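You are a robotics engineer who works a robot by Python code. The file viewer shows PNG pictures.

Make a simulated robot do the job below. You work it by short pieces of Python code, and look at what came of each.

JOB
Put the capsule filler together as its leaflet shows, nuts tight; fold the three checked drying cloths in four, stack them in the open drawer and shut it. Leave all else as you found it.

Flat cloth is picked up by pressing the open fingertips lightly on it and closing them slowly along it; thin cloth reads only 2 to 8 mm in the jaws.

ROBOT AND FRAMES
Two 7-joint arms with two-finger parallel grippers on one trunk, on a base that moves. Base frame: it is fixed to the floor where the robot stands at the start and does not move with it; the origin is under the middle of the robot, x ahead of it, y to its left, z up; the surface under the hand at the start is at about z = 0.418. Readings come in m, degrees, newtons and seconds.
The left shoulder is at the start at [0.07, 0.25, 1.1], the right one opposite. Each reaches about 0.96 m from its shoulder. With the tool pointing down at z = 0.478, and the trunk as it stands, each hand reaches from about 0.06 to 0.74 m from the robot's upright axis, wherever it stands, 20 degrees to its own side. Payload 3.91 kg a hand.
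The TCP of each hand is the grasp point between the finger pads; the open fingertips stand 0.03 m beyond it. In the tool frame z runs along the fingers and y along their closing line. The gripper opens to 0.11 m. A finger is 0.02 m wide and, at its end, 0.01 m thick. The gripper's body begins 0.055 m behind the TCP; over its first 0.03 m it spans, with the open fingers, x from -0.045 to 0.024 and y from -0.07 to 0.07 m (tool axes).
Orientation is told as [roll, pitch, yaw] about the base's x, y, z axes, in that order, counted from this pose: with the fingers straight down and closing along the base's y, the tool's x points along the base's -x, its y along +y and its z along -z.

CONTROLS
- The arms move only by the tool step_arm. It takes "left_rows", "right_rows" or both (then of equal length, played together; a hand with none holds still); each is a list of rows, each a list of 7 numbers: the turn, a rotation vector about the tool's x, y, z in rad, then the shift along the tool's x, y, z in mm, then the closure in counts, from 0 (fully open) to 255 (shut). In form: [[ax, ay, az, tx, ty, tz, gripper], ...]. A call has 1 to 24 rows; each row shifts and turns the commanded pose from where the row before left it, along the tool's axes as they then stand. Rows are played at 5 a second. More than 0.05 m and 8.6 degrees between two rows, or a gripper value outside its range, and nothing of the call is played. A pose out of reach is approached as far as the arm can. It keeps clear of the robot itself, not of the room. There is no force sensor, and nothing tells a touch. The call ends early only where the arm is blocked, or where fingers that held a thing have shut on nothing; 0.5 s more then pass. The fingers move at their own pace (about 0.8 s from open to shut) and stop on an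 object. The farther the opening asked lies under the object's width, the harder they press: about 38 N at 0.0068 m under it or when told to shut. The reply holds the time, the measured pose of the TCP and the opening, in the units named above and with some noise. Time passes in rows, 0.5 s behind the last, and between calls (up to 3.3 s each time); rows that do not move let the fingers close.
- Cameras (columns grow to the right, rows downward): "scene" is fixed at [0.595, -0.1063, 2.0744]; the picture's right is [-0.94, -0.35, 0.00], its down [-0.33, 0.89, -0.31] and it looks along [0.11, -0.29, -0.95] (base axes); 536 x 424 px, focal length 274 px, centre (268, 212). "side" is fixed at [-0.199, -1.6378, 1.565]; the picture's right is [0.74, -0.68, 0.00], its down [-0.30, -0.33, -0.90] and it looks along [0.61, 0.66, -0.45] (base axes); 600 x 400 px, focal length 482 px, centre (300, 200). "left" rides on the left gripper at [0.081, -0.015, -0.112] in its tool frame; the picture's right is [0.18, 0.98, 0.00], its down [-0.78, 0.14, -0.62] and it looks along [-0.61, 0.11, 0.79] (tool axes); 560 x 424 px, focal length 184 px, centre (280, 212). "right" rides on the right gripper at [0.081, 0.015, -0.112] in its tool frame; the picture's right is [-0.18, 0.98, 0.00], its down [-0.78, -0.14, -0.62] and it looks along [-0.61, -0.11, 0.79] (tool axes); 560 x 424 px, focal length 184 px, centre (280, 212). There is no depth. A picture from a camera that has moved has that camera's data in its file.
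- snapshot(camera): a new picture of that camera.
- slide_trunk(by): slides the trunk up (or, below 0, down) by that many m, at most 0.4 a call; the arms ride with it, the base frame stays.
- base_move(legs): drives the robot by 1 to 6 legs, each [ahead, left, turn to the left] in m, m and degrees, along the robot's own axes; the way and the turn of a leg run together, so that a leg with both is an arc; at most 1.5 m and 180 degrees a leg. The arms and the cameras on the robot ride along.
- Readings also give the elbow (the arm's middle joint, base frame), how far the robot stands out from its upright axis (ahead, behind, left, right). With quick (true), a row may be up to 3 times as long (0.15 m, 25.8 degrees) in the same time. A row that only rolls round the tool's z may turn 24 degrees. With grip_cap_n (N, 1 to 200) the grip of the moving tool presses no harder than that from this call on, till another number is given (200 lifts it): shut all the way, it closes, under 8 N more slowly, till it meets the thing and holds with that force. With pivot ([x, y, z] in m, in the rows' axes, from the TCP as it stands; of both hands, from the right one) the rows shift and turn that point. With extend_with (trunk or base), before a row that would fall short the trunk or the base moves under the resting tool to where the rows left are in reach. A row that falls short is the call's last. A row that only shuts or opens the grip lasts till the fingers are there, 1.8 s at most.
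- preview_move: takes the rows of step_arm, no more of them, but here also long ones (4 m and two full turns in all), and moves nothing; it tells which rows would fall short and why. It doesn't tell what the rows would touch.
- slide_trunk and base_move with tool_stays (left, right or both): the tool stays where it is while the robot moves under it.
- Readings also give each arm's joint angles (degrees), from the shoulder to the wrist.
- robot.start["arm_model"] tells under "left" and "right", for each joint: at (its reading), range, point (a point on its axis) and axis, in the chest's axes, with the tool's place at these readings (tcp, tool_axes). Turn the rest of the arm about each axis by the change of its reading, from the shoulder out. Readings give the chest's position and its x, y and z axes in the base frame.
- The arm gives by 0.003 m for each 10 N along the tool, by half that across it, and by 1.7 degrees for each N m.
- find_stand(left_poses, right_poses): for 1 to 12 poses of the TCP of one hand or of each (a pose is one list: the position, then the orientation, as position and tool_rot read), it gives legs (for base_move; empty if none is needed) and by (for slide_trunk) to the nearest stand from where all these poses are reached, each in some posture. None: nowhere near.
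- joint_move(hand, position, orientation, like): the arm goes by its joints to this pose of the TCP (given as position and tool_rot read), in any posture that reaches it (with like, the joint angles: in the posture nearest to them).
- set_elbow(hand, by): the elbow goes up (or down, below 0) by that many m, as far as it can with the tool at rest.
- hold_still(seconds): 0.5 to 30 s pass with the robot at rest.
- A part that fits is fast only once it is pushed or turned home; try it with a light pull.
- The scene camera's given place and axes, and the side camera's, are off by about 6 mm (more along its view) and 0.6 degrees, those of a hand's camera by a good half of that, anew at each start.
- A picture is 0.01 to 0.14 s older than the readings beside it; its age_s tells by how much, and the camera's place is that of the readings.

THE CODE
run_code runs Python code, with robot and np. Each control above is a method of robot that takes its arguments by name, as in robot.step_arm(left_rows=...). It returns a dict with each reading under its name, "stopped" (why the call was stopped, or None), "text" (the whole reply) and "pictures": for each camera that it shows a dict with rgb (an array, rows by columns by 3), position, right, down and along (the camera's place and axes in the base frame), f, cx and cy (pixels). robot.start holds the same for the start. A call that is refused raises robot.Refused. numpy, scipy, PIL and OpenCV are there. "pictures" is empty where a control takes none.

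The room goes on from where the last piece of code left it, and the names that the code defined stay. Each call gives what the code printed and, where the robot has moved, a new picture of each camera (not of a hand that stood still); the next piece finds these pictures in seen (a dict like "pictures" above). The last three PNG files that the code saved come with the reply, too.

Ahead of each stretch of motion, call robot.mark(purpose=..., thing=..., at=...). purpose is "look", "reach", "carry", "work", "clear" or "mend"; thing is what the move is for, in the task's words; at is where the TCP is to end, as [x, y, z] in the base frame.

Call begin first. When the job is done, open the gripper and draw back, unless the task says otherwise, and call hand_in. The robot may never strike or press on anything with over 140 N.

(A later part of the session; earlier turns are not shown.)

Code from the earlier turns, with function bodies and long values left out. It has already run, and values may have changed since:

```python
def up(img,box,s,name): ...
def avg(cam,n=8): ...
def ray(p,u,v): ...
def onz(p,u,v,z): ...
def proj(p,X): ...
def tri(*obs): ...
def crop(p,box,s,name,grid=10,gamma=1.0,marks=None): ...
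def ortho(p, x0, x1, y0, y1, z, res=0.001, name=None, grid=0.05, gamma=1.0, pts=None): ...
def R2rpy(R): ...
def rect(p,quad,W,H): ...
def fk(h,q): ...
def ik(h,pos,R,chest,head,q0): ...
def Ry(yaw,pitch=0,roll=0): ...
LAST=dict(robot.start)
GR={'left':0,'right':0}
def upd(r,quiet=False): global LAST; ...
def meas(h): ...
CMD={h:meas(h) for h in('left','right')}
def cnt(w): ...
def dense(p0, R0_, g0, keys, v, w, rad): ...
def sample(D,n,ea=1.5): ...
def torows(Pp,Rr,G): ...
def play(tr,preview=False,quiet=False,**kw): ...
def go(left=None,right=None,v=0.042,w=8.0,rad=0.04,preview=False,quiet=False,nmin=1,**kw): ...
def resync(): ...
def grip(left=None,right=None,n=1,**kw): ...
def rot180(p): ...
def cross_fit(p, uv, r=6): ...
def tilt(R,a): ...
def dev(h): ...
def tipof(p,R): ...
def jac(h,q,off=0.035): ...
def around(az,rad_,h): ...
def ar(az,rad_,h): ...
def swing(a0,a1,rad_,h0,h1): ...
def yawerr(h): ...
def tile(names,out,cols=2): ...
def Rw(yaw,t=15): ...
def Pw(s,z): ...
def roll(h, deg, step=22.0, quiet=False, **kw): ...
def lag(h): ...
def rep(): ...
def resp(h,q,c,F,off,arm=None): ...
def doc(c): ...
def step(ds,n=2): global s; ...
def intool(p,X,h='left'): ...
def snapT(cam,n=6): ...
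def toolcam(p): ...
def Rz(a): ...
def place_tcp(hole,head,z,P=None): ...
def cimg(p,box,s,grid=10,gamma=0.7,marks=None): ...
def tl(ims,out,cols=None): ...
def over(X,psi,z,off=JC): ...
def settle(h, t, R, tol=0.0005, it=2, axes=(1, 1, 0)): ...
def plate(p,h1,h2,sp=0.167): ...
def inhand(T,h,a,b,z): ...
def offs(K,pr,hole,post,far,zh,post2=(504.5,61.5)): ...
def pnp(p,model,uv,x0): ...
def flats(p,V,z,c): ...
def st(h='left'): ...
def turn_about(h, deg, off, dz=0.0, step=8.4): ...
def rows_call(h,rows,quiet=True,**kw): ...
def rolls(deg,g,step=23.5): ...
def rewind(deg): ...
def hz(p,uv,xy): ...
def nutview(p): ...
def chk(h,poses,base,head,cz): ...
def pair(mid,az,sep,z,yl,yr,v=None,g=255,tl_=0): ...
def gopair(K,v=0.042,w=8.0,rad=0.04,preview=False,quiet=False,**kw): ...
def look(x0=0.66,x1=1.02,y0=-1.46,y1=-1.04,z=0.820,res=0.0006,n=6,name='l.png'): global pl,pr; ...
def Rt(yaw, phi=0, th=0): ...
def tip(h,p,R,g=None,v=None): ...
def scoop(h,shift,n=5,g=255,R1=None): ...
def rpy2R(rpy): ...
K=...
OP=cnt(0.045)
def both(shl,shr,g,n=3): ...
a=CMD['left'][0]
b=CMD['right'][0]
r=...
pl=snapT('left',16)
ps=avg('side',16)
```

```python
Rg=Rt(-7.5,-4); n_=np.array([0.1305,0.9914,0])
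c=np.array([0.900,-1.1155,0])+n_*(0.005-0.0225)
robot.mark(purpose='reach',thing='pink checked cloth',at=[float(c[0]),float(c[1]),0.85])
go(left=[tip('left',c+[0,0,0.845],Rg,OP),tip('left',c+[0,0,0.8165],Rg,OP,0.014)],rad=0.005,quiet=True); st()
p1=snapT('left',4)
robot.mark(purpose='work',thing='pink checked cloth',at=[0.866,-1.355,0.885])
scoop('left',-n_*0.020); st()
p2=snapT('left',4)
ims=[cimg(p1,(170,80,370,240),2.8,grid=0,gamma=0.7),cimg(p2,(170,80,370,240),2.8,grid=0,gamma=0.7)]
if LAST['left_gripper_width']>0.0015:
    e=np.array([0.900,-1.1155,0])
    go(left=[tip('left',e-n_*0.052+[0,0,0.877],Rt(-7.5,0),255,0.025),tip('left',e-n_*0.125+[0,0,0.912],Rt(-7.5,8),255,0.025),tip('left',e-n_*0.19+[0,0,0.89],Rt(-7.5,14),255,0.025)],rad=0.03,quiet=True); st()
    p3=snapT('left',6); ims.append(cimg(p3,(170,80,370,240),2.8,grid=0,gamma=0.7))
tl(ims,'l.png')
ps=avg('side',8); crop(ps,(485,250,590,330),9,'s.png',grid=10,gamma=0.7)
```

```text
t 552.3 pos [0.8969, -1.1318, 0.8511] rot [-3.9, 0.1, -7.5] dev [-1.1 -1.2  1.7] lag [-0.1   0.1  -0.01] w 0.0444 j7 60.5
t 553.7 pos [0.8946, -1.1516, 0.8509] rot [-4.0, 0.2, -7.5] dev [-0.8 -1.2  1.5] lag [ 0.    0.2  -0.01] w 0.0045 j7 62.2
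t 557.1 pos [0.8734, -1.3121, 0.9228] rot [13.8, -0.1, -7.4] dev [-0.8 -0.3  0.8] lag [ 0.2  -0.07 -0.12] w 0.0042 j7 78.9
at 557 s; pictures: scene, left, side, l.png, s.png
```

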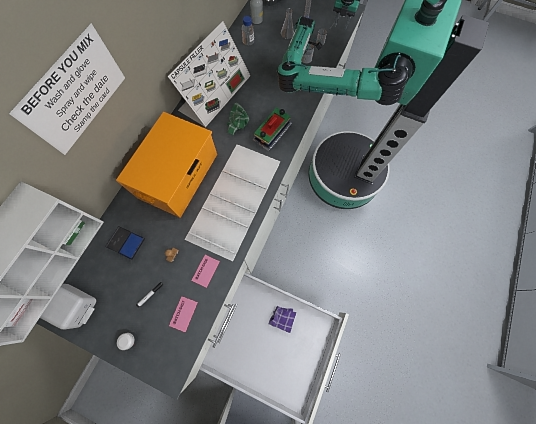

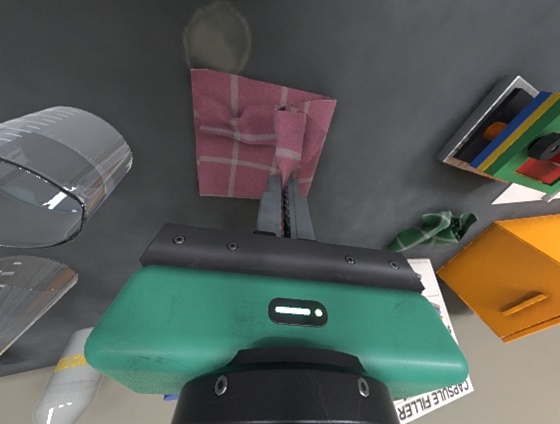

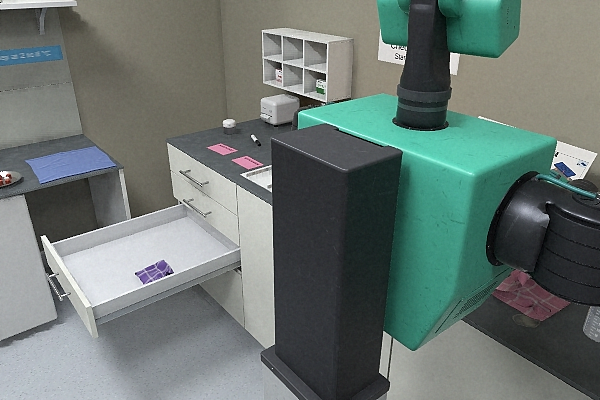

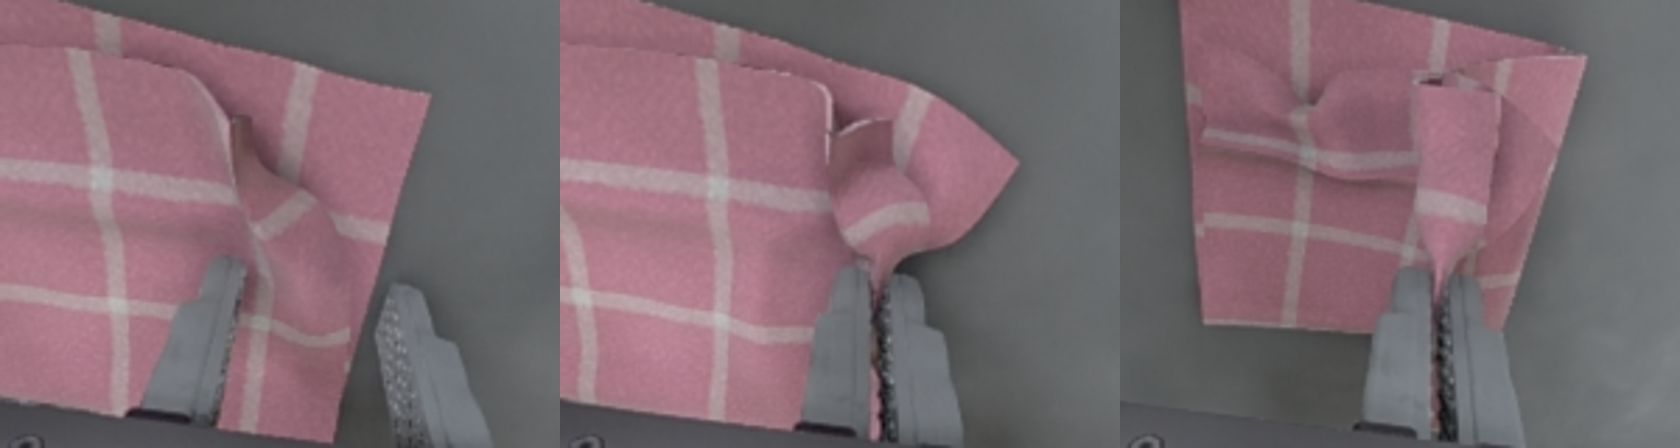

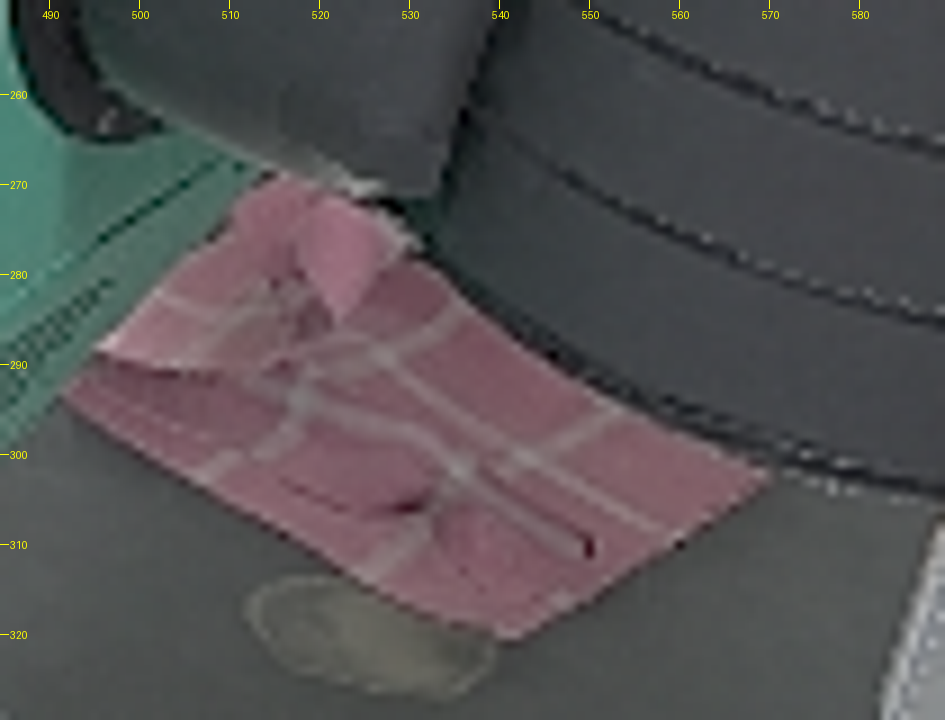

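```python
pl=snapT('left',16)
crop(pl,(240,75,350,200),9,'l.png',grid=10,gamma=0.9)
ortho(pl,0.76,0.98,-1.42,-1.16,0.820,res=0.0003,name='r.png',grid=0.02,gamma=0.8)
```

```text
at 557 s; pictures: l.png, r.png
```

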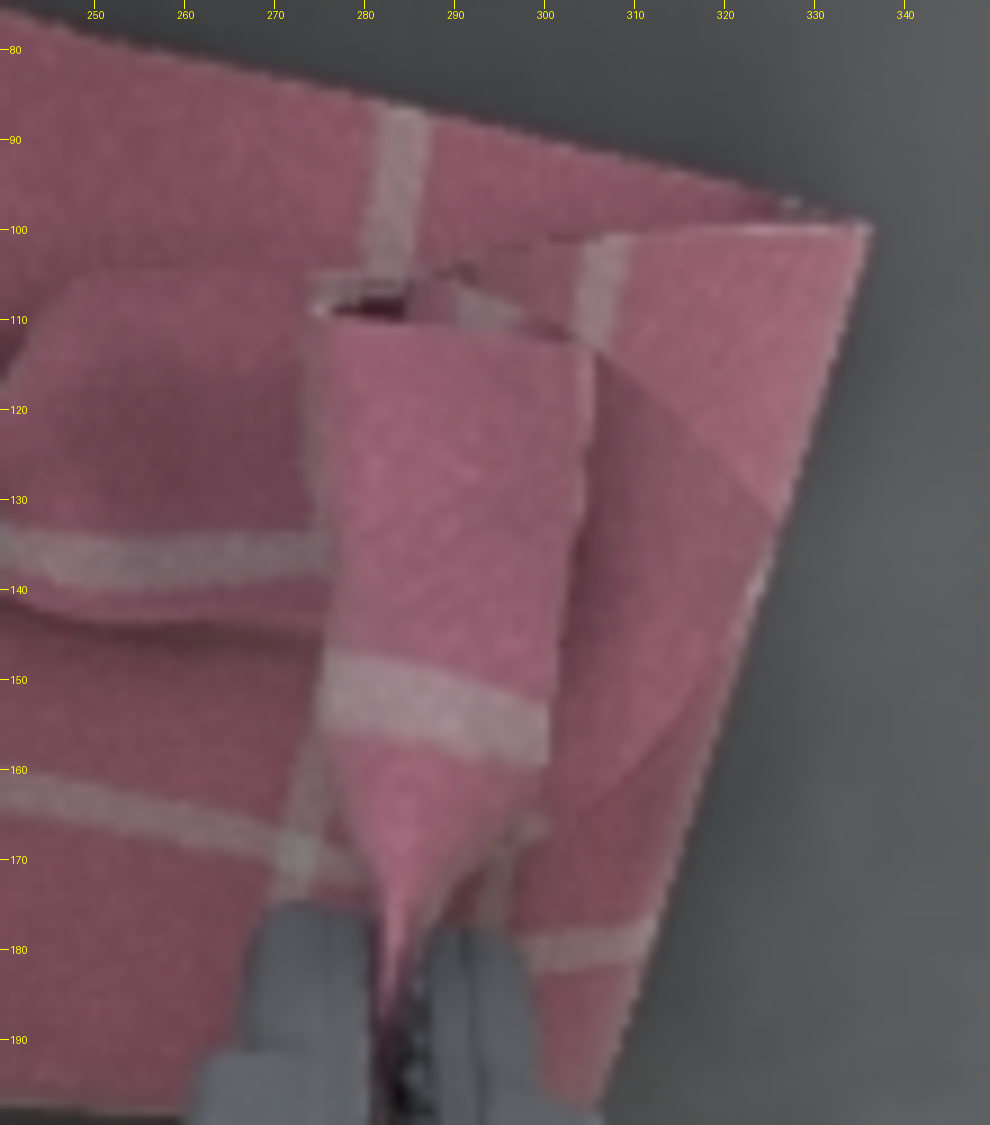

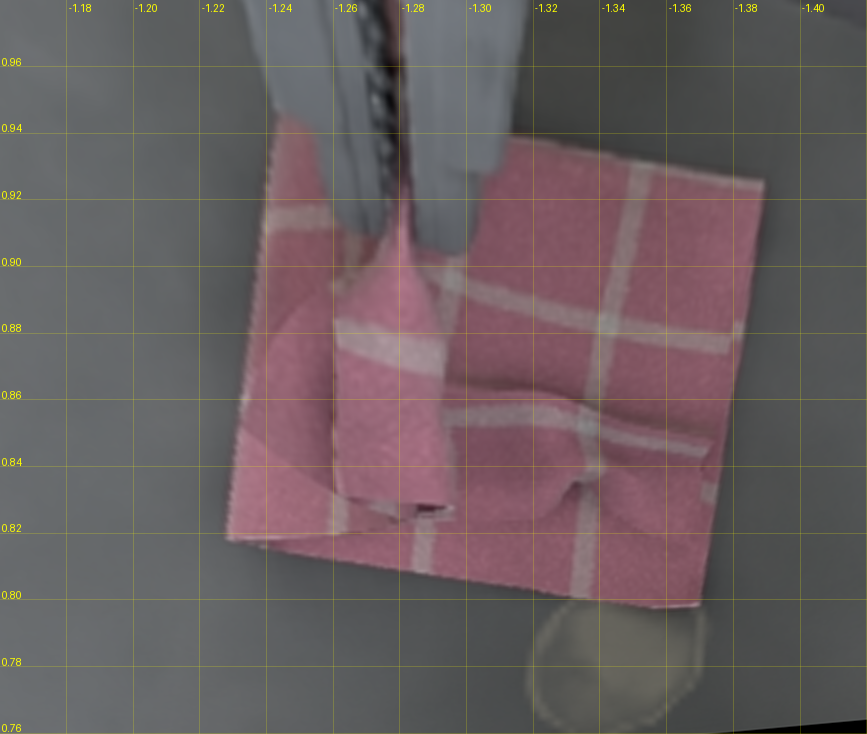

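```python
go(left=[tip('left',e-n_*0.233+[0,0,0.846],Rt(-7.5,12),255,0.02)],quiet=True); st()
robot.mark(purpose='clear',thing='pink checked cloth',at=[0.865,-1.39,0.93])
grip(left=cnt(0.025))
go(left=[tip('left',e-n_*0.275+[0,0,0.853],Rt(-7.5,2),cnt(0.025),0.018),tip('left',e-n_*0.275+[0,0,0.90],Rt(-7.5,0),cnt(0.04),0.03),tip('left',e-n_*0.15+[0,0,0.915],Rt(-7.5,-4),cnt(0.05))],rad=0.012)
pl=snapT('left',8)
ortho(pl,0.76,0.98,-1.44,-1.18,0.820,res=0.0003,name='r.png',grid=0.02,gamma=0.8)
ps=avg('side',8); crop(ps,(485,250,590,330),9,'s.png',grid=10,gamma=0.7)
```

```text
t 558.5 pos [0.8678, -1.3534, 0.8788] rot [12.0, -0.2, -7.6] dev [-0.9 -0.1  0.5] lag [ 0.   -0.22  0.06] w 0.0045 j7 78.1
t 559.1 stopped None
  left [0.868, -1.3539, 0.8788] [12.0, -0.1, -7.6] 0.0255 [73.0, 2.9, -96.3, 82.2, 71.2, -92.5, 78.1]
  right [0.7195, -1.5555, 1.0396] [-0.1, 0.1, 89.8] 0.0447 [84.6, 68.3, -87.6, 136.4, 86.4, -89.7, -25.8]
t 561.1 stopped None
  left [0.8802, -1.2618, 0.9489] [-4.1, 0.0, -7.7] 0.0504 [74.0, 23.8, -86.8, 100.8, 76.0, -85.5, 72.9]
  right [0.7195, -1.5555, 1.0396] [-0.1, 0.1, 89.8] 0.0447 [84.5, 68.5, -87.7, 136.3, 86.2, -89.5, -26.0]
  err left [-0.5  0.1  1. ] [-0.1   0.01 -0.2 ] rows 8
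at 561 s; pictures: scene, left, side, r.png, s.png
```

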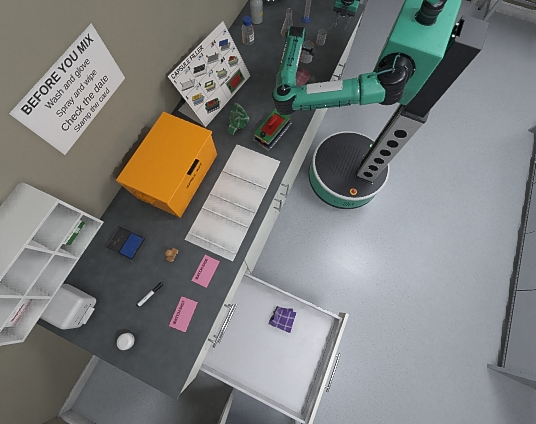

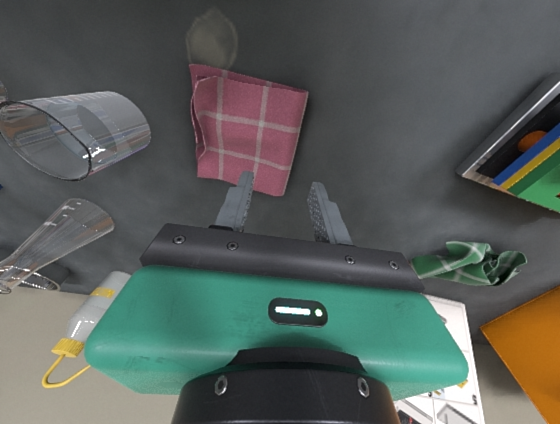

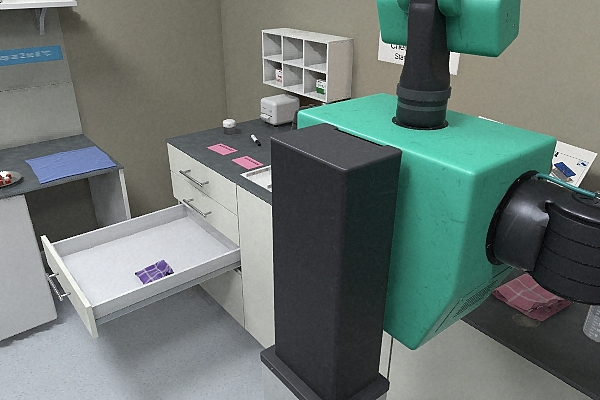

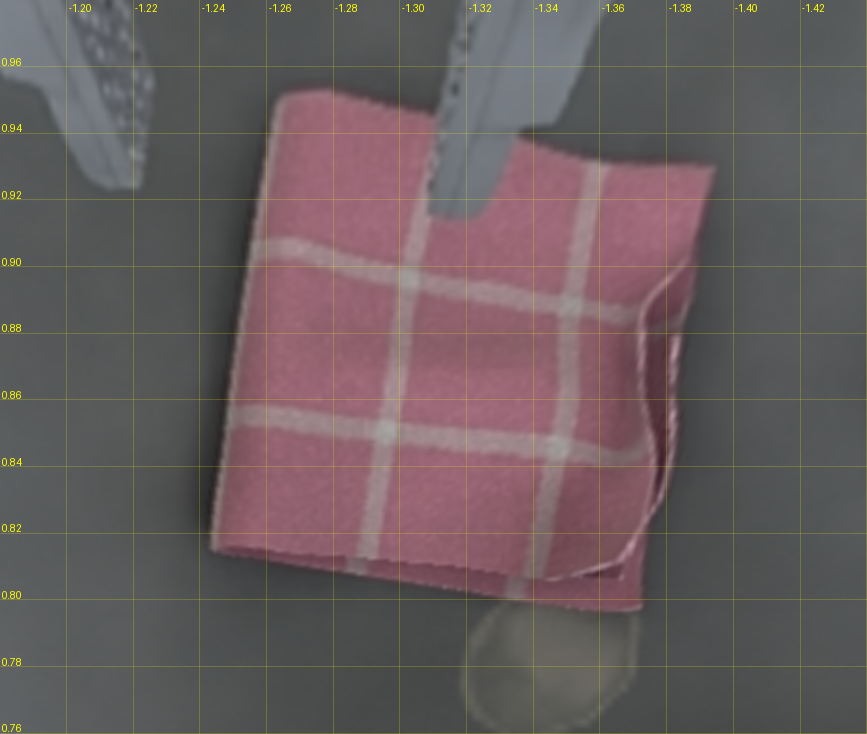

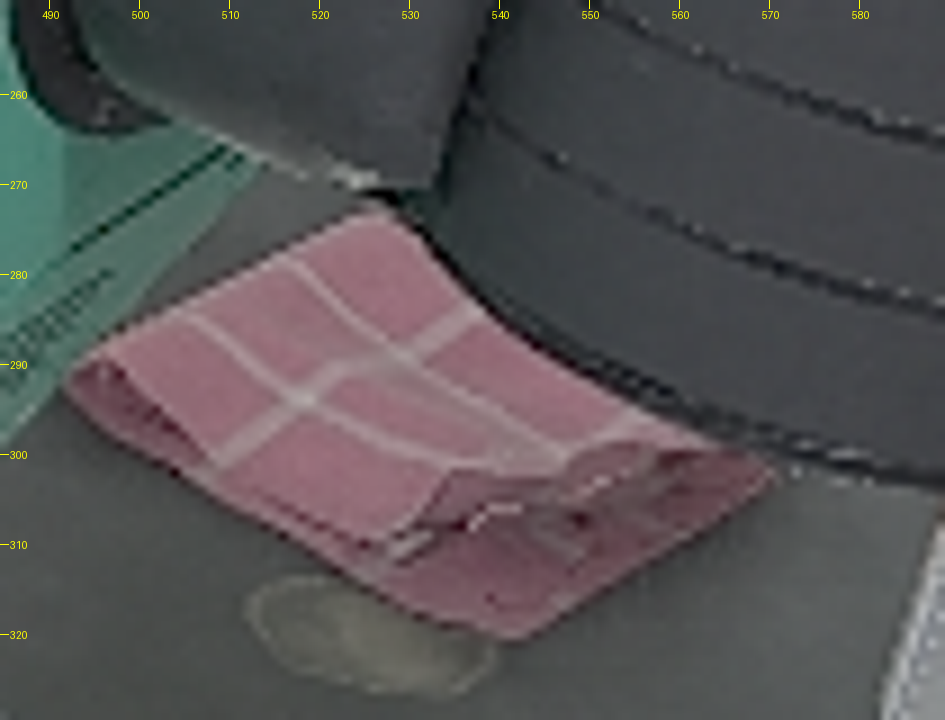

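```python
Rg=Rt(-8.2,-6); OP=cnt(0.05); n_=np.array([np.sin(np.radians(8.2)),np.cos(np.radians(8.2)),0])
c=np.array([0.8825,-1.253,0])+n_*(0.006-0.025)
robot.mark(purpose='reach',thing='pink checked cloth',at=[float(c[0]),float(c[1]),0.851])
go(left=[tip('left',c+[0,0,0.85],Rg,OP),tip('left',c+[0,0,0.8178],Rg,OP,0.014)],rad=0.005,quiet=True); st()
p1=snapT('left',4)
robot.mark(purpose='work',thing='pink checked cloth',at=[float(c[0]-0.003),float(c[1]-0.021),0.851])
scoop('left',-n_*0.021); st()
p2=snapT('left',4)
ims=[cimg(p1,(150,80,370,240),2.5,grid=0,gamma=0.7),cimg(p2,(150,80,370,240),2.5,grid=0,gamma=0.7)]
if LAST['left_gripper_width']>0.003:
    robot.mark(purpose='carry',thing='pink checked cloth',at=[0.475,-0.02,0.48])
    c2=c-n_*0.021
    go(left=[tip('left',c2+[0,0.004,0.87],Rt(-8,-3),255,0.025),tip('left',(0.865,-1.22,0.985),Rt(-6,0),255,0.03)],rad=0.03,quiet=True); st()
    p3=snapT('left',1); ims.append(cimg(p3,(170,80,390,240),2.5,grid=0,gamma=0.7))
tl(ims,'l.png')
```

```text
t 562.7 pos [0.8795, -1.2687, 0.8521] rot [-5.8, 0.0, -8.1] dev [-0.8 -0.3  1.5] lag [-0.2  -0.01 -0.1 ] w 0.0504 j7 69.5
t 564.0 pos [0.8764, -1.2905, 0.8519] rot [-5.8, 0.1, -8.1] dev [-0.9 -1.3  1.3] lag [-0.2   0.09 -0.11] w 0.0042 j7 70.7
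t 566.8 pos [0.8641, -1.2204, 1.0189] rot [-0.1, 0.1, -5.9] dev [-0.9 -0.4  0.9] lag [ 0.1  0.1 -0.1] w 0.0033 j7 77.2
at 567 s; pictures: scene, left, side, l.png
```

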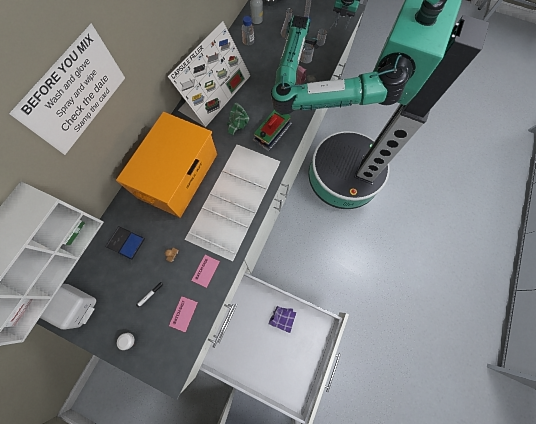

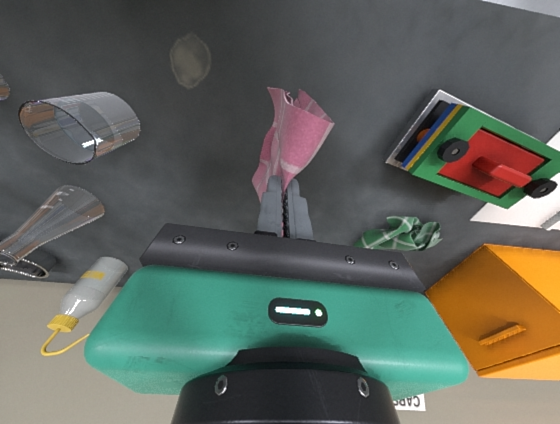

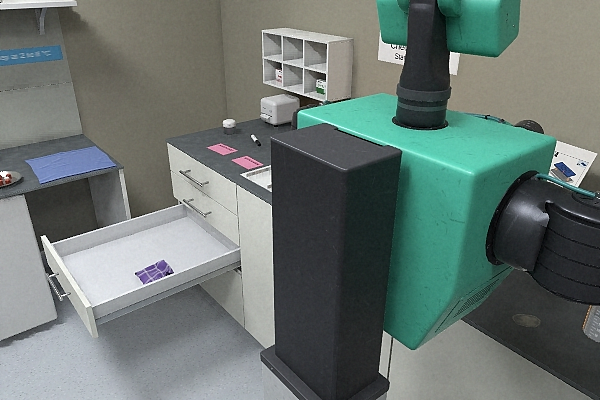

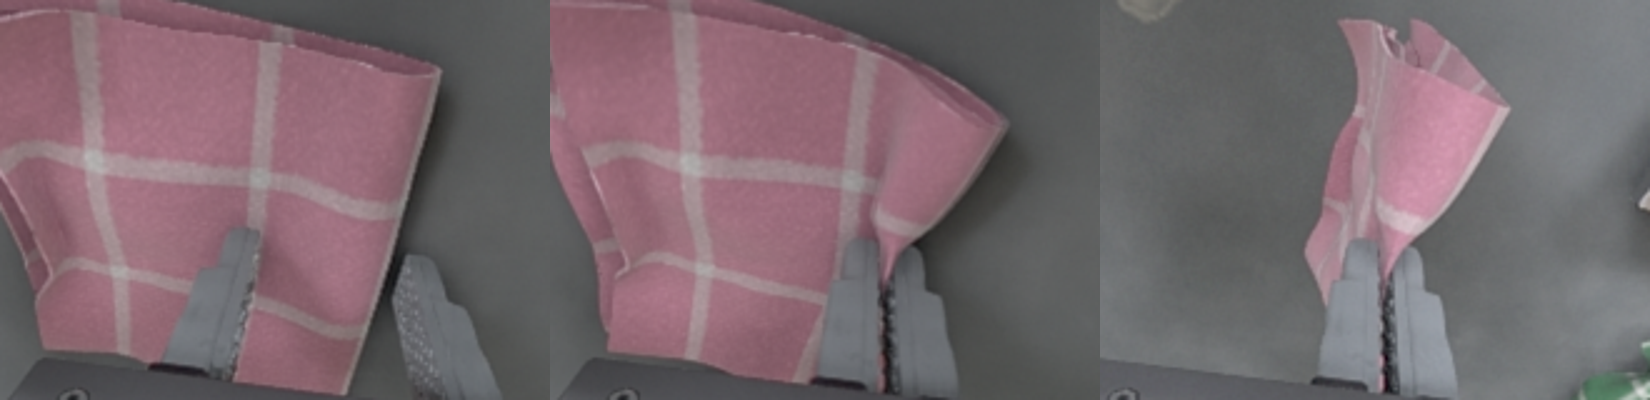

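```python
pG0=snapT('left',8)
KL=[((0.83,-1.02,1.085),Ry(-5),255),((0.72,-0.75,1.04),Ry(-4),255),((0.57,-0.66,0.92),Ry(-4),255),((0.455,-0.70,0.70),Ry(-2),255)]
go(left=KL,rad=0.08,preview=True)
r=go(left=KL,rad=0.08,v=0.042); print(r['left_elbow'],r['stands out'])
if not r['stopped']:
    r=upd(robot.base_move(legs=[[-0.025,0.631,0]])); print(r['robot x, y, heading']); resync()
pl=snapT('left',1); pG1=snapT('right',12)
crop(pl,(170,60,390,240),4,'l.png',grid=0,gamma=0.9)
```

```text
25 rows: every row is in reach
t 574.9 stopped None
  left [0.4546, -0.7002, 0.7004] [0.1, -0.2, -2.0] 0.0033 [61.8, 95.1, -148.0, 111.0, 11.4, -19.0, 76.8]
  right [0.7196, -1.5538, 1.0401] [-0.1, 0.2, 89.8] 0.0447 [84.4, 68.3, -87.7, 136.0, 86.3, -89.5, -26.1]
  err left [-0.4 -0.2  0.4] [ 0.09 -0.2   0.  ] rows 25
[0.4269, -0.6019, 1.2479] [0.45, 0.29, 0.72, 0.68]
t 578.9 stopped None
  left [0.4678, -0.0682, 0.6996] [0.1, -0.2, -1.6] 0.0033 [61.8, 94.9, -148.0, 110.8, 11.4, -18.9, 76.9]
  right [0.7378, -0.9202, 1.0398] [-0.1, 0.2, 90.2] 0.0447 [84.4, 68.2, -87.7, 135.9, 86.3, -89.5, -26.1]
[0.3603, -0.6151, -3.5]
at 579 s; pictures: scene, right, left, side, l.png
```

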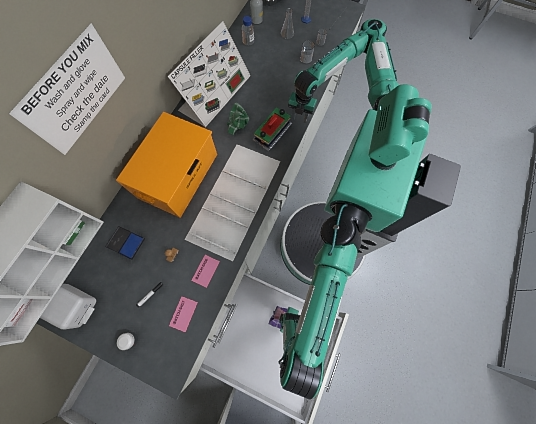

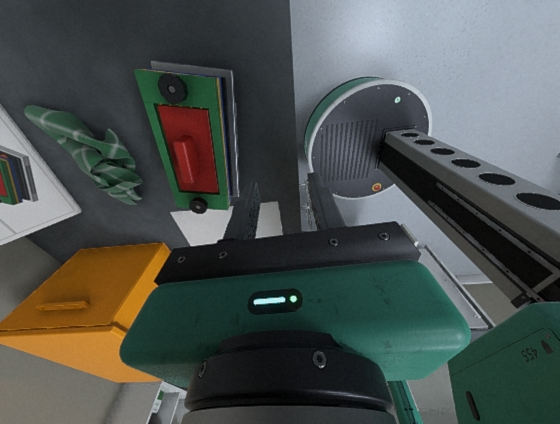

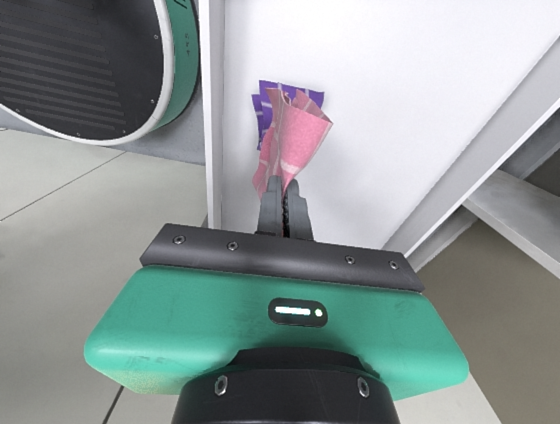

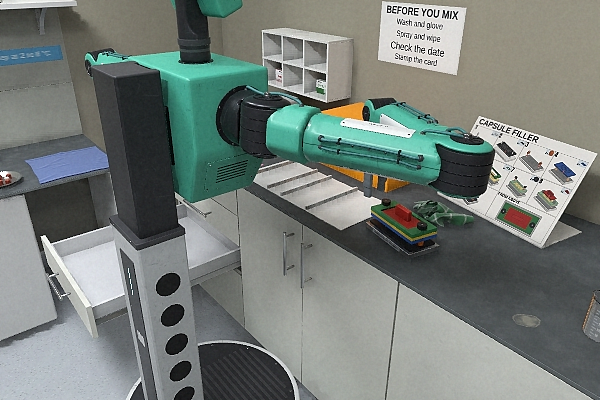

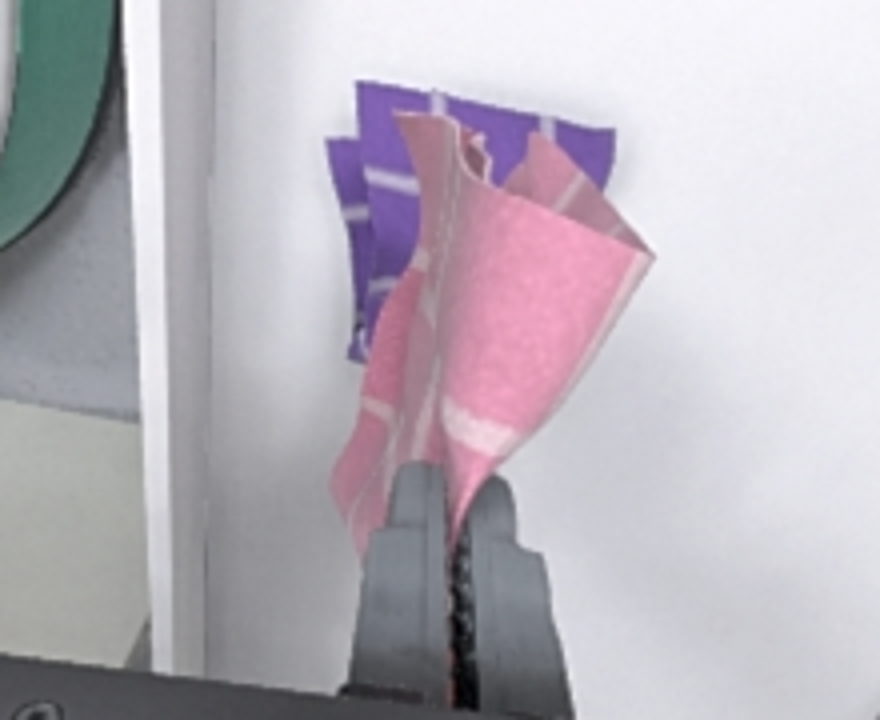

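```python
q=toolcam(pl); print(onz(q,303,93,-0.128),onz(q,268,88,-0.128)); print(onz(pl,259.5,80,0.425),onz(pl,323.5,92,0.425))
robot.mark(purpose='carry',thing='pink checked cloth',at=[0.475,-0.03,0.48])
KL=[tip('left',(0.474,-0.143,0.535),Rt(-1,-22),255),tip('left',(0.474,-0.124,0.507),Rt(-1,-24),255,0.02),tip('left',(0.475,-0.095,0.49),Rt(-1,-22),255,0.02),tip('left',(0.475,-0.065,0.47),Rt(-1,-15),255,0.02),tip('left',(0.475,-0.034,0.448),Rt(-1,-8),255,0.018)]
go(left=KL,rad=0.012,preview=True)
r=go(left=KL,rad=0.012)
pl=snapT('left',6); pc=avg('scene',8)
tl([cimg(pl,(150,70,380,240),3.5,grid=0,gamma=0.9),cimg(pc,(255,285,315,345),9,grid=0,gamma=0.8)],'l.png')
```

```text
[ 0.0647 -0.0138 -0.128 ] [ 0.0624  0.0249 -0.128 ]
[ 0.4075 -0.1132  0.425 ] [0.4078 0.0003 0.425 ]
12 rows: every row is in reach
t 582.9 stopped None
  left [0.4749, -0.0298, 0.4812] [-8.2, -0.1, -1.2] 0.0033 [-13.0, 59.5, -65.3, 59.5, -48.2, 12.9, 128.8]
  right [0.7376, -0.9206, 1.0397] [-0.1, 0.2, 90.2] 0.0447 [84.4, 68.3, -87.7, 135.9, 86.2, -89.5, -26.1]
  err left [-0.2 -0.4  0.5] [-0.2 -0.1 -0.2] rows 12
at 583 s; pictures: scene, left, side, l.png
```

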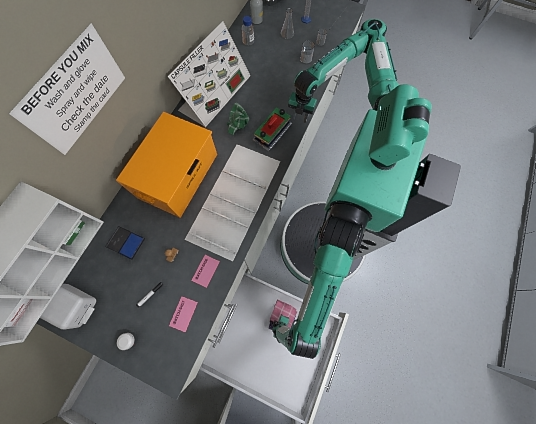

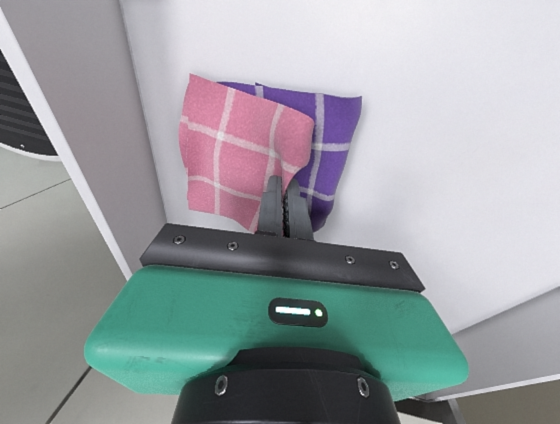

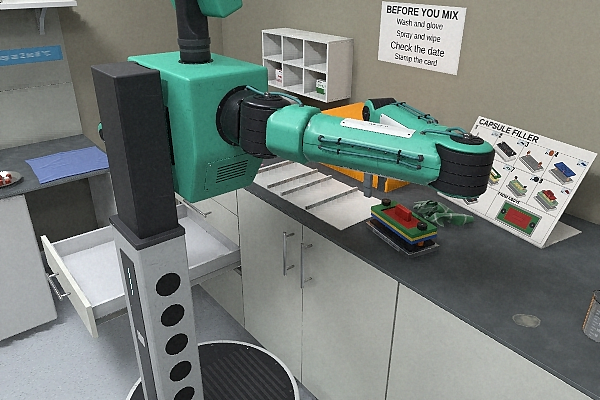

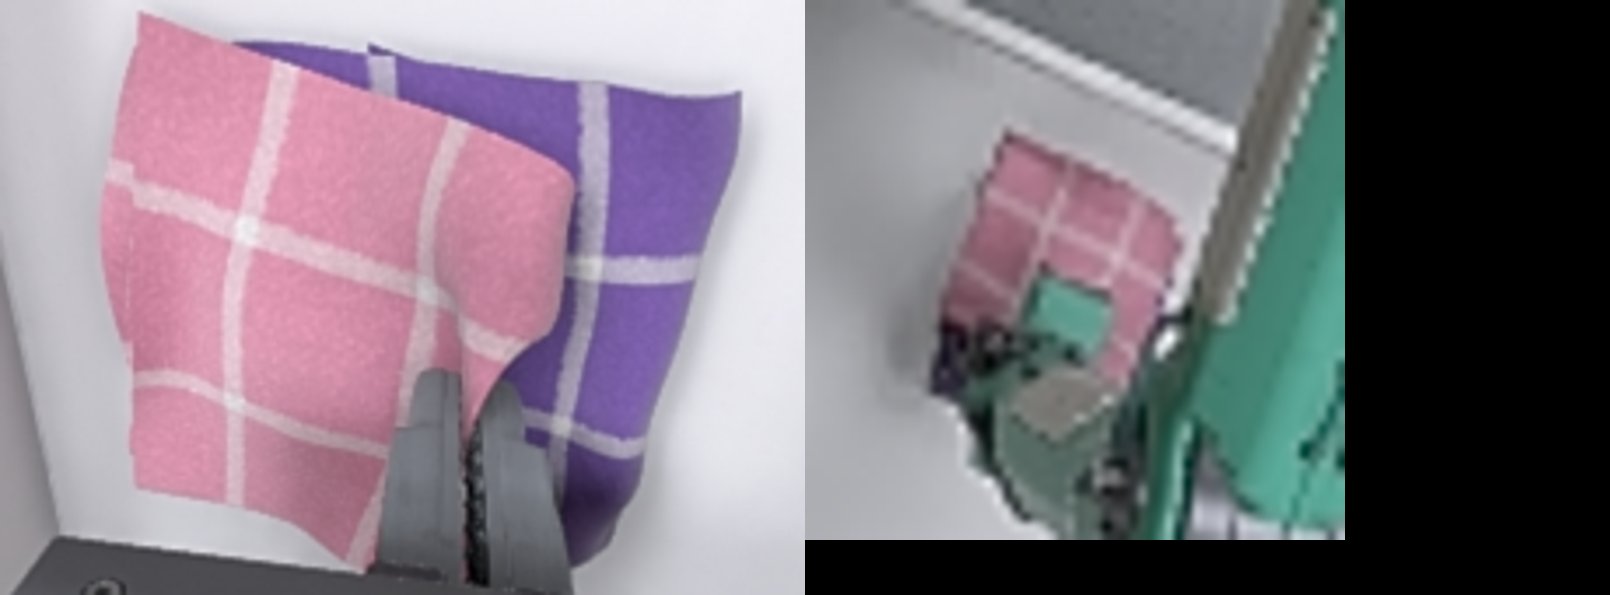

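```python
ortho(pl,0.36,0.60,-0.18,0.08,0.430,res=0.0003,name='l.png',grid=0.02,gamma=0.9)
```

```text
at 583 s; pictures: l.png
```

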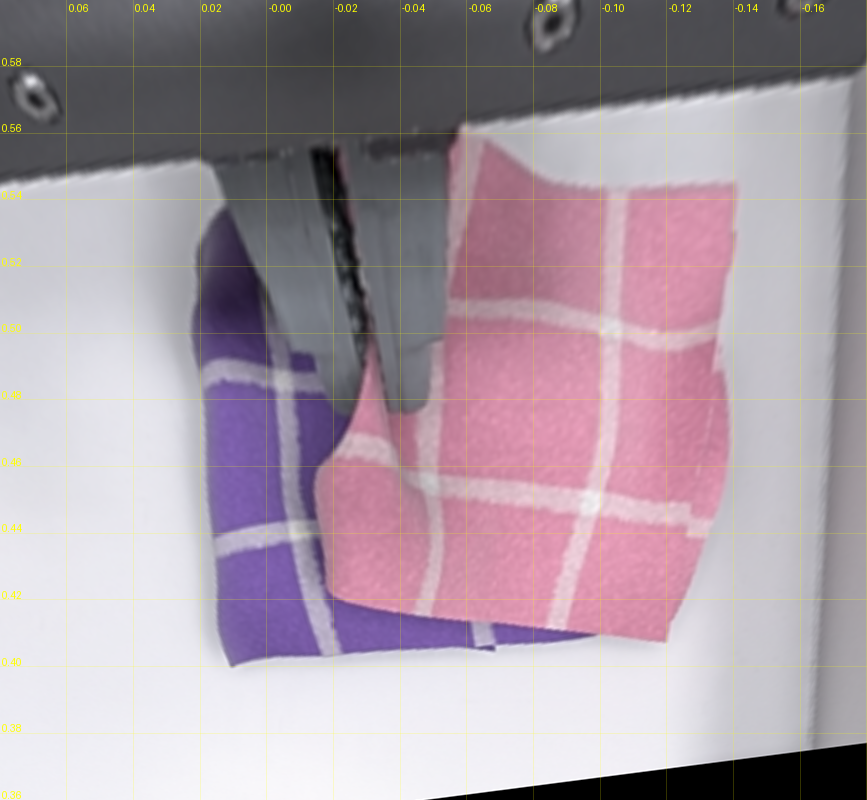

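```python
go(left=[tip('left',(0.473,-0.014,0.448),Rt(1,-6),255,0.012)],quiet=True)
robot.mark(purpose='clear',thing='pink checked cloth',at=[0.41,-0.04,0.53])
scoop('left',(0.0,0.022,0.0),n=3,g=cnt(0.05))
go(left=[tip('left',(0.47,0.018,0.485),Rt(0,-4),cnt(0.06),0.025),tip('left',(0.40,-0.04,0.51),Rt(-3,0,-12),cnt(0.07))],rad=0.02,quiet=True); st()
pl=snapT('left',10); pD2=pl
crop(pl,(170,90,400,245),5.5,'l.png',grid=20,gamma=1.0)
ortho(pl,0.36,0.60,-0.18,0.08,0.432,res=0.0003,name='r.png',grid=0.02,gamma=0.9)
```

```text
t 587.5 pos [0.3916, -0.0408, 0.542] rot [0.2, -11.9, -3.1] dev [-1.5 -1.2 -0.3] lag [-0.18  0.1   0.1 ] w 0.069 j7 110.8
at 588 s; pictures: scene, left, side, l.png, r.png
```

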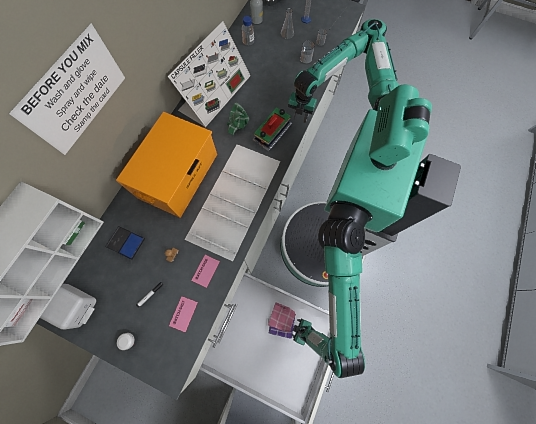

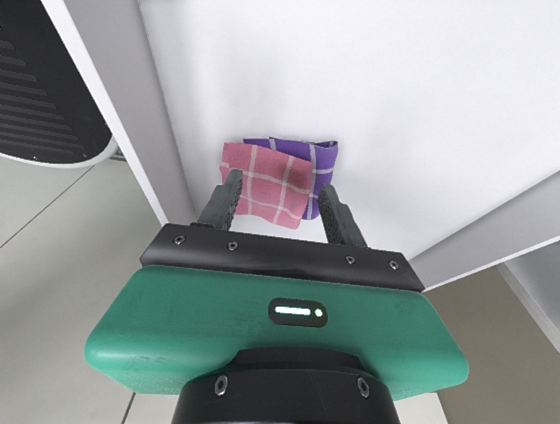

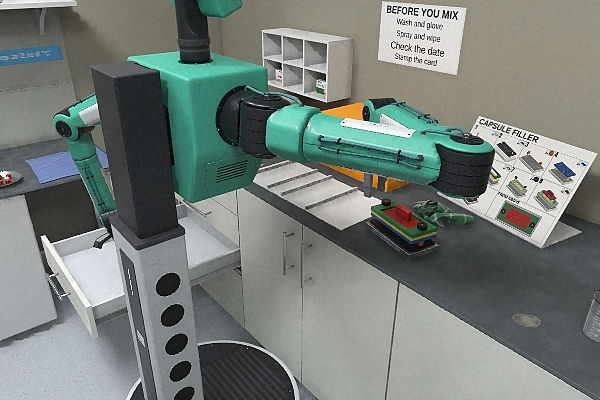

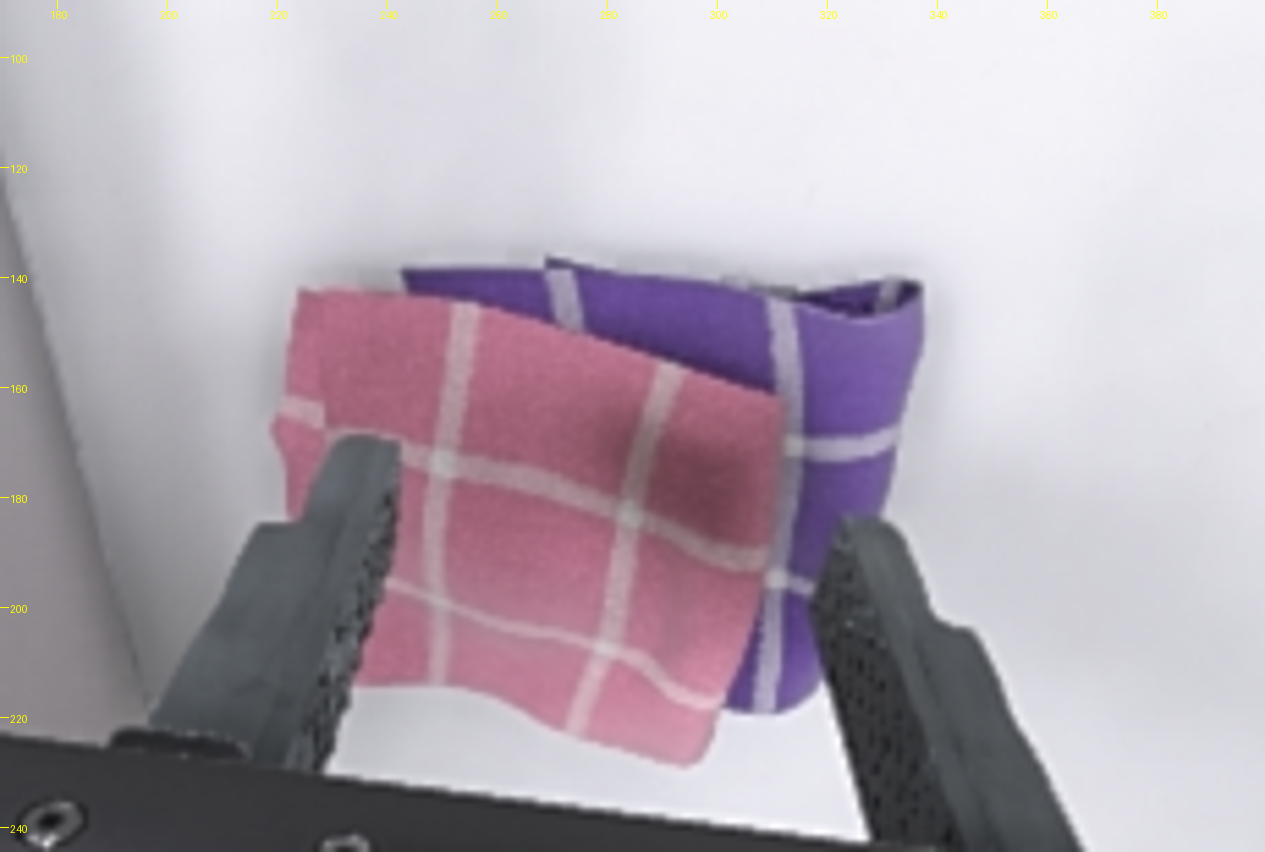

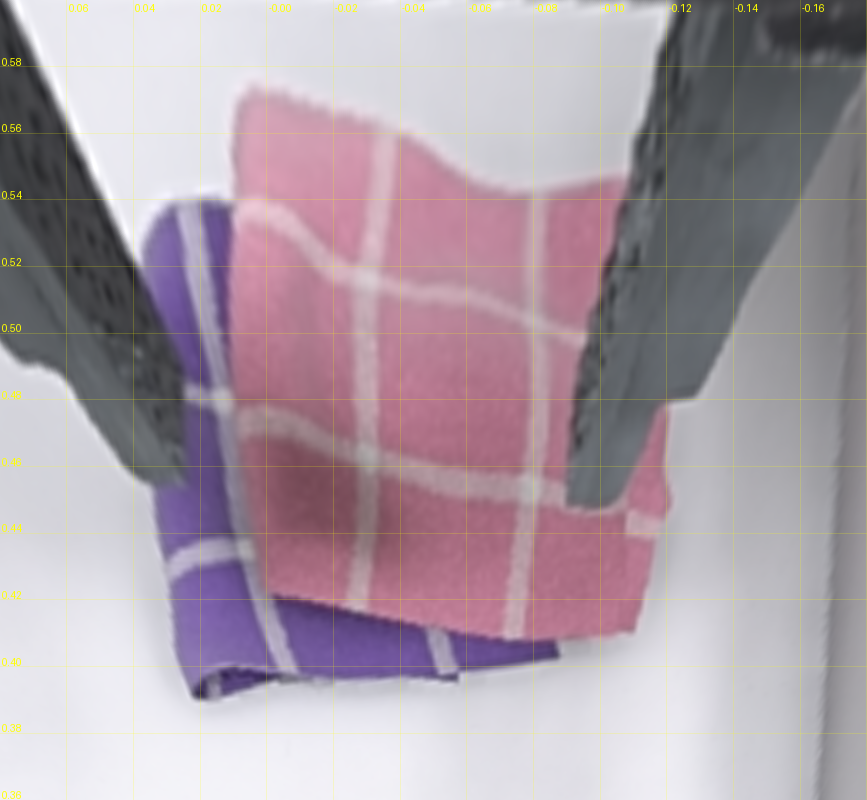

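```python
robot.mark(purpose='look',thing='pink checked cloth',at=[0.39,-0.05,0.507])
KL=[tip('left',(0.415,-0.052,0.486),Rt(-3,0,-50),cnt(0.10))]
go(left=KL,preview=True)
r=go(left=KL,quiet=True); st(); print(r['left_elbow'])
pl=snapT('left',12); pD3=pl; print(pl['position'])
crop(pl,(180,90,400,220),6,'l.png',grid=20,gamma=0.9)
```

```text
7 rows: every row is in reach
t 589.9 pos [0.3883, -0.0515, 0.5074] rot [0.2, -49.7, -3.2] dev [-1.5 -0.8  0.2] lag [-0.05  0.3   0.13] w 0.1011 j7 44.5
[0.2249, -0.2501, 0.938]
[ 0.2504 -0.0586  0.5186]
at 590 s; pictures: scene, left, side, l.png
```

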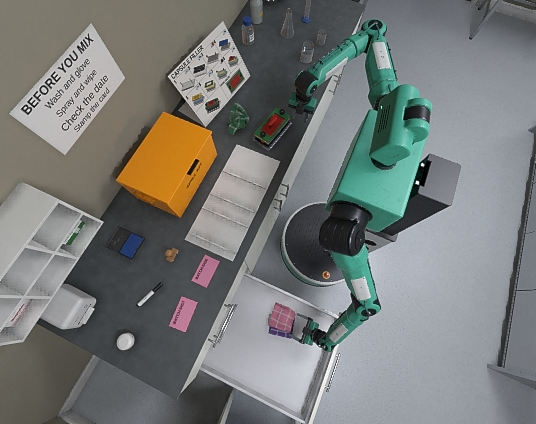

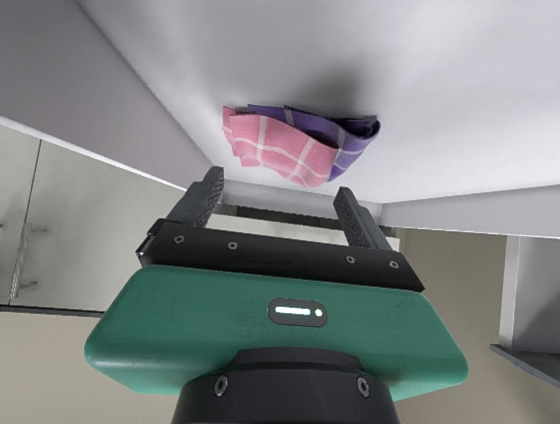

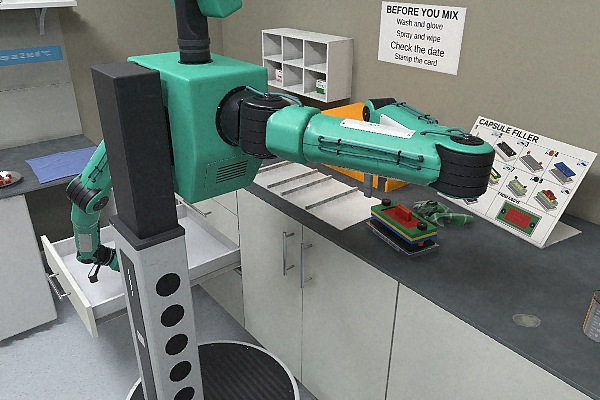

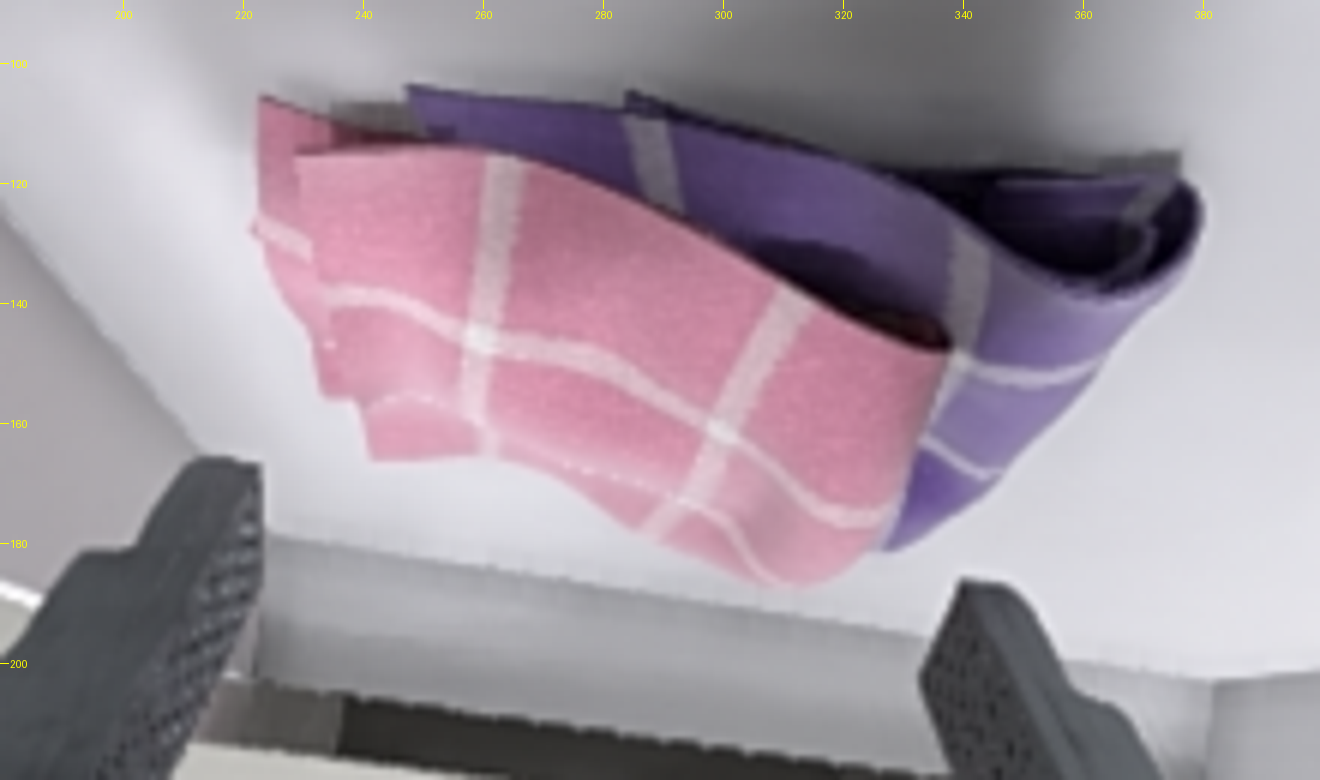

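```python
pl=snapT('left',40); pD3=pl
im=cimg(pl,(215,95,355,165),10,grid=0,gamma=0.45).rotate(180); im.save('l.png')
pc=avg('scene',30); crop(pc,(262,297,304,343),20,'c.png',grid=10,gamma=1.0)
A=[((259,146),(249.5,173.5)),((299.5,161),(284,183)),((262,115),(253.5,145)),((312,137.5),(292,156.5)),((337,148),(312,162)),((228.5,115.5),(225,143)),((294,173),(279.5,207.5)),((259.5,162),(249.5,199.5)),((311,187),(294,229)),((241,166),(228,213)),((341,128),(311,144)),((339.5,150),(313.5,170.5)),((247,104),(242,138.5))]
for a,b in A: X,e_=tri((pD3,*a),(pD2,*b)); print(a,X.round(3),e_)
```

```text
(259, 146) [ 0.445 -0.079  0.442] [0.0005, 0.0005]
(299.5, 161) [ 0.447 -0.033  0.451] [0.0008, 0.0008]
(262, 115) [ 0.412 -0.076  0.427] [0.0009, 0.0009]
(312, 137.5) [ 0.414 -0.028  0.439] [0.0011, 0.0011]
(337, 148) [ 0.415 -0.004  0.444] [0.0011, 0.0011]
(228.5, 115.5) [ 0.411 -0.107  0.433] [0.0013, 0.0013]
(294, 173) [ 0.494 -0.033  0.452] [0.0003, 0.0003]
(259.5, 162) [ 0.491 -0.079  0.445] [0.0012, 0.0012]
(311, 187) [ 0.535 -0.001  0.459] [0.0019, 0.0019]
(241, 166) [ 0.53  -0.112  0.444] [0.0014, 0.0014]
(341, 128) [ 0.397 -0.008  0.435] [0.0009, 0.0009]
(339.5, 150) [0.43  0.004 0.439] [0.0004, 0.0004]
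(247, 104) [ 0.409 -0.091  0.421] [0.0003, 0.0003]
at 590 s; pictures: l.png, c.png
```

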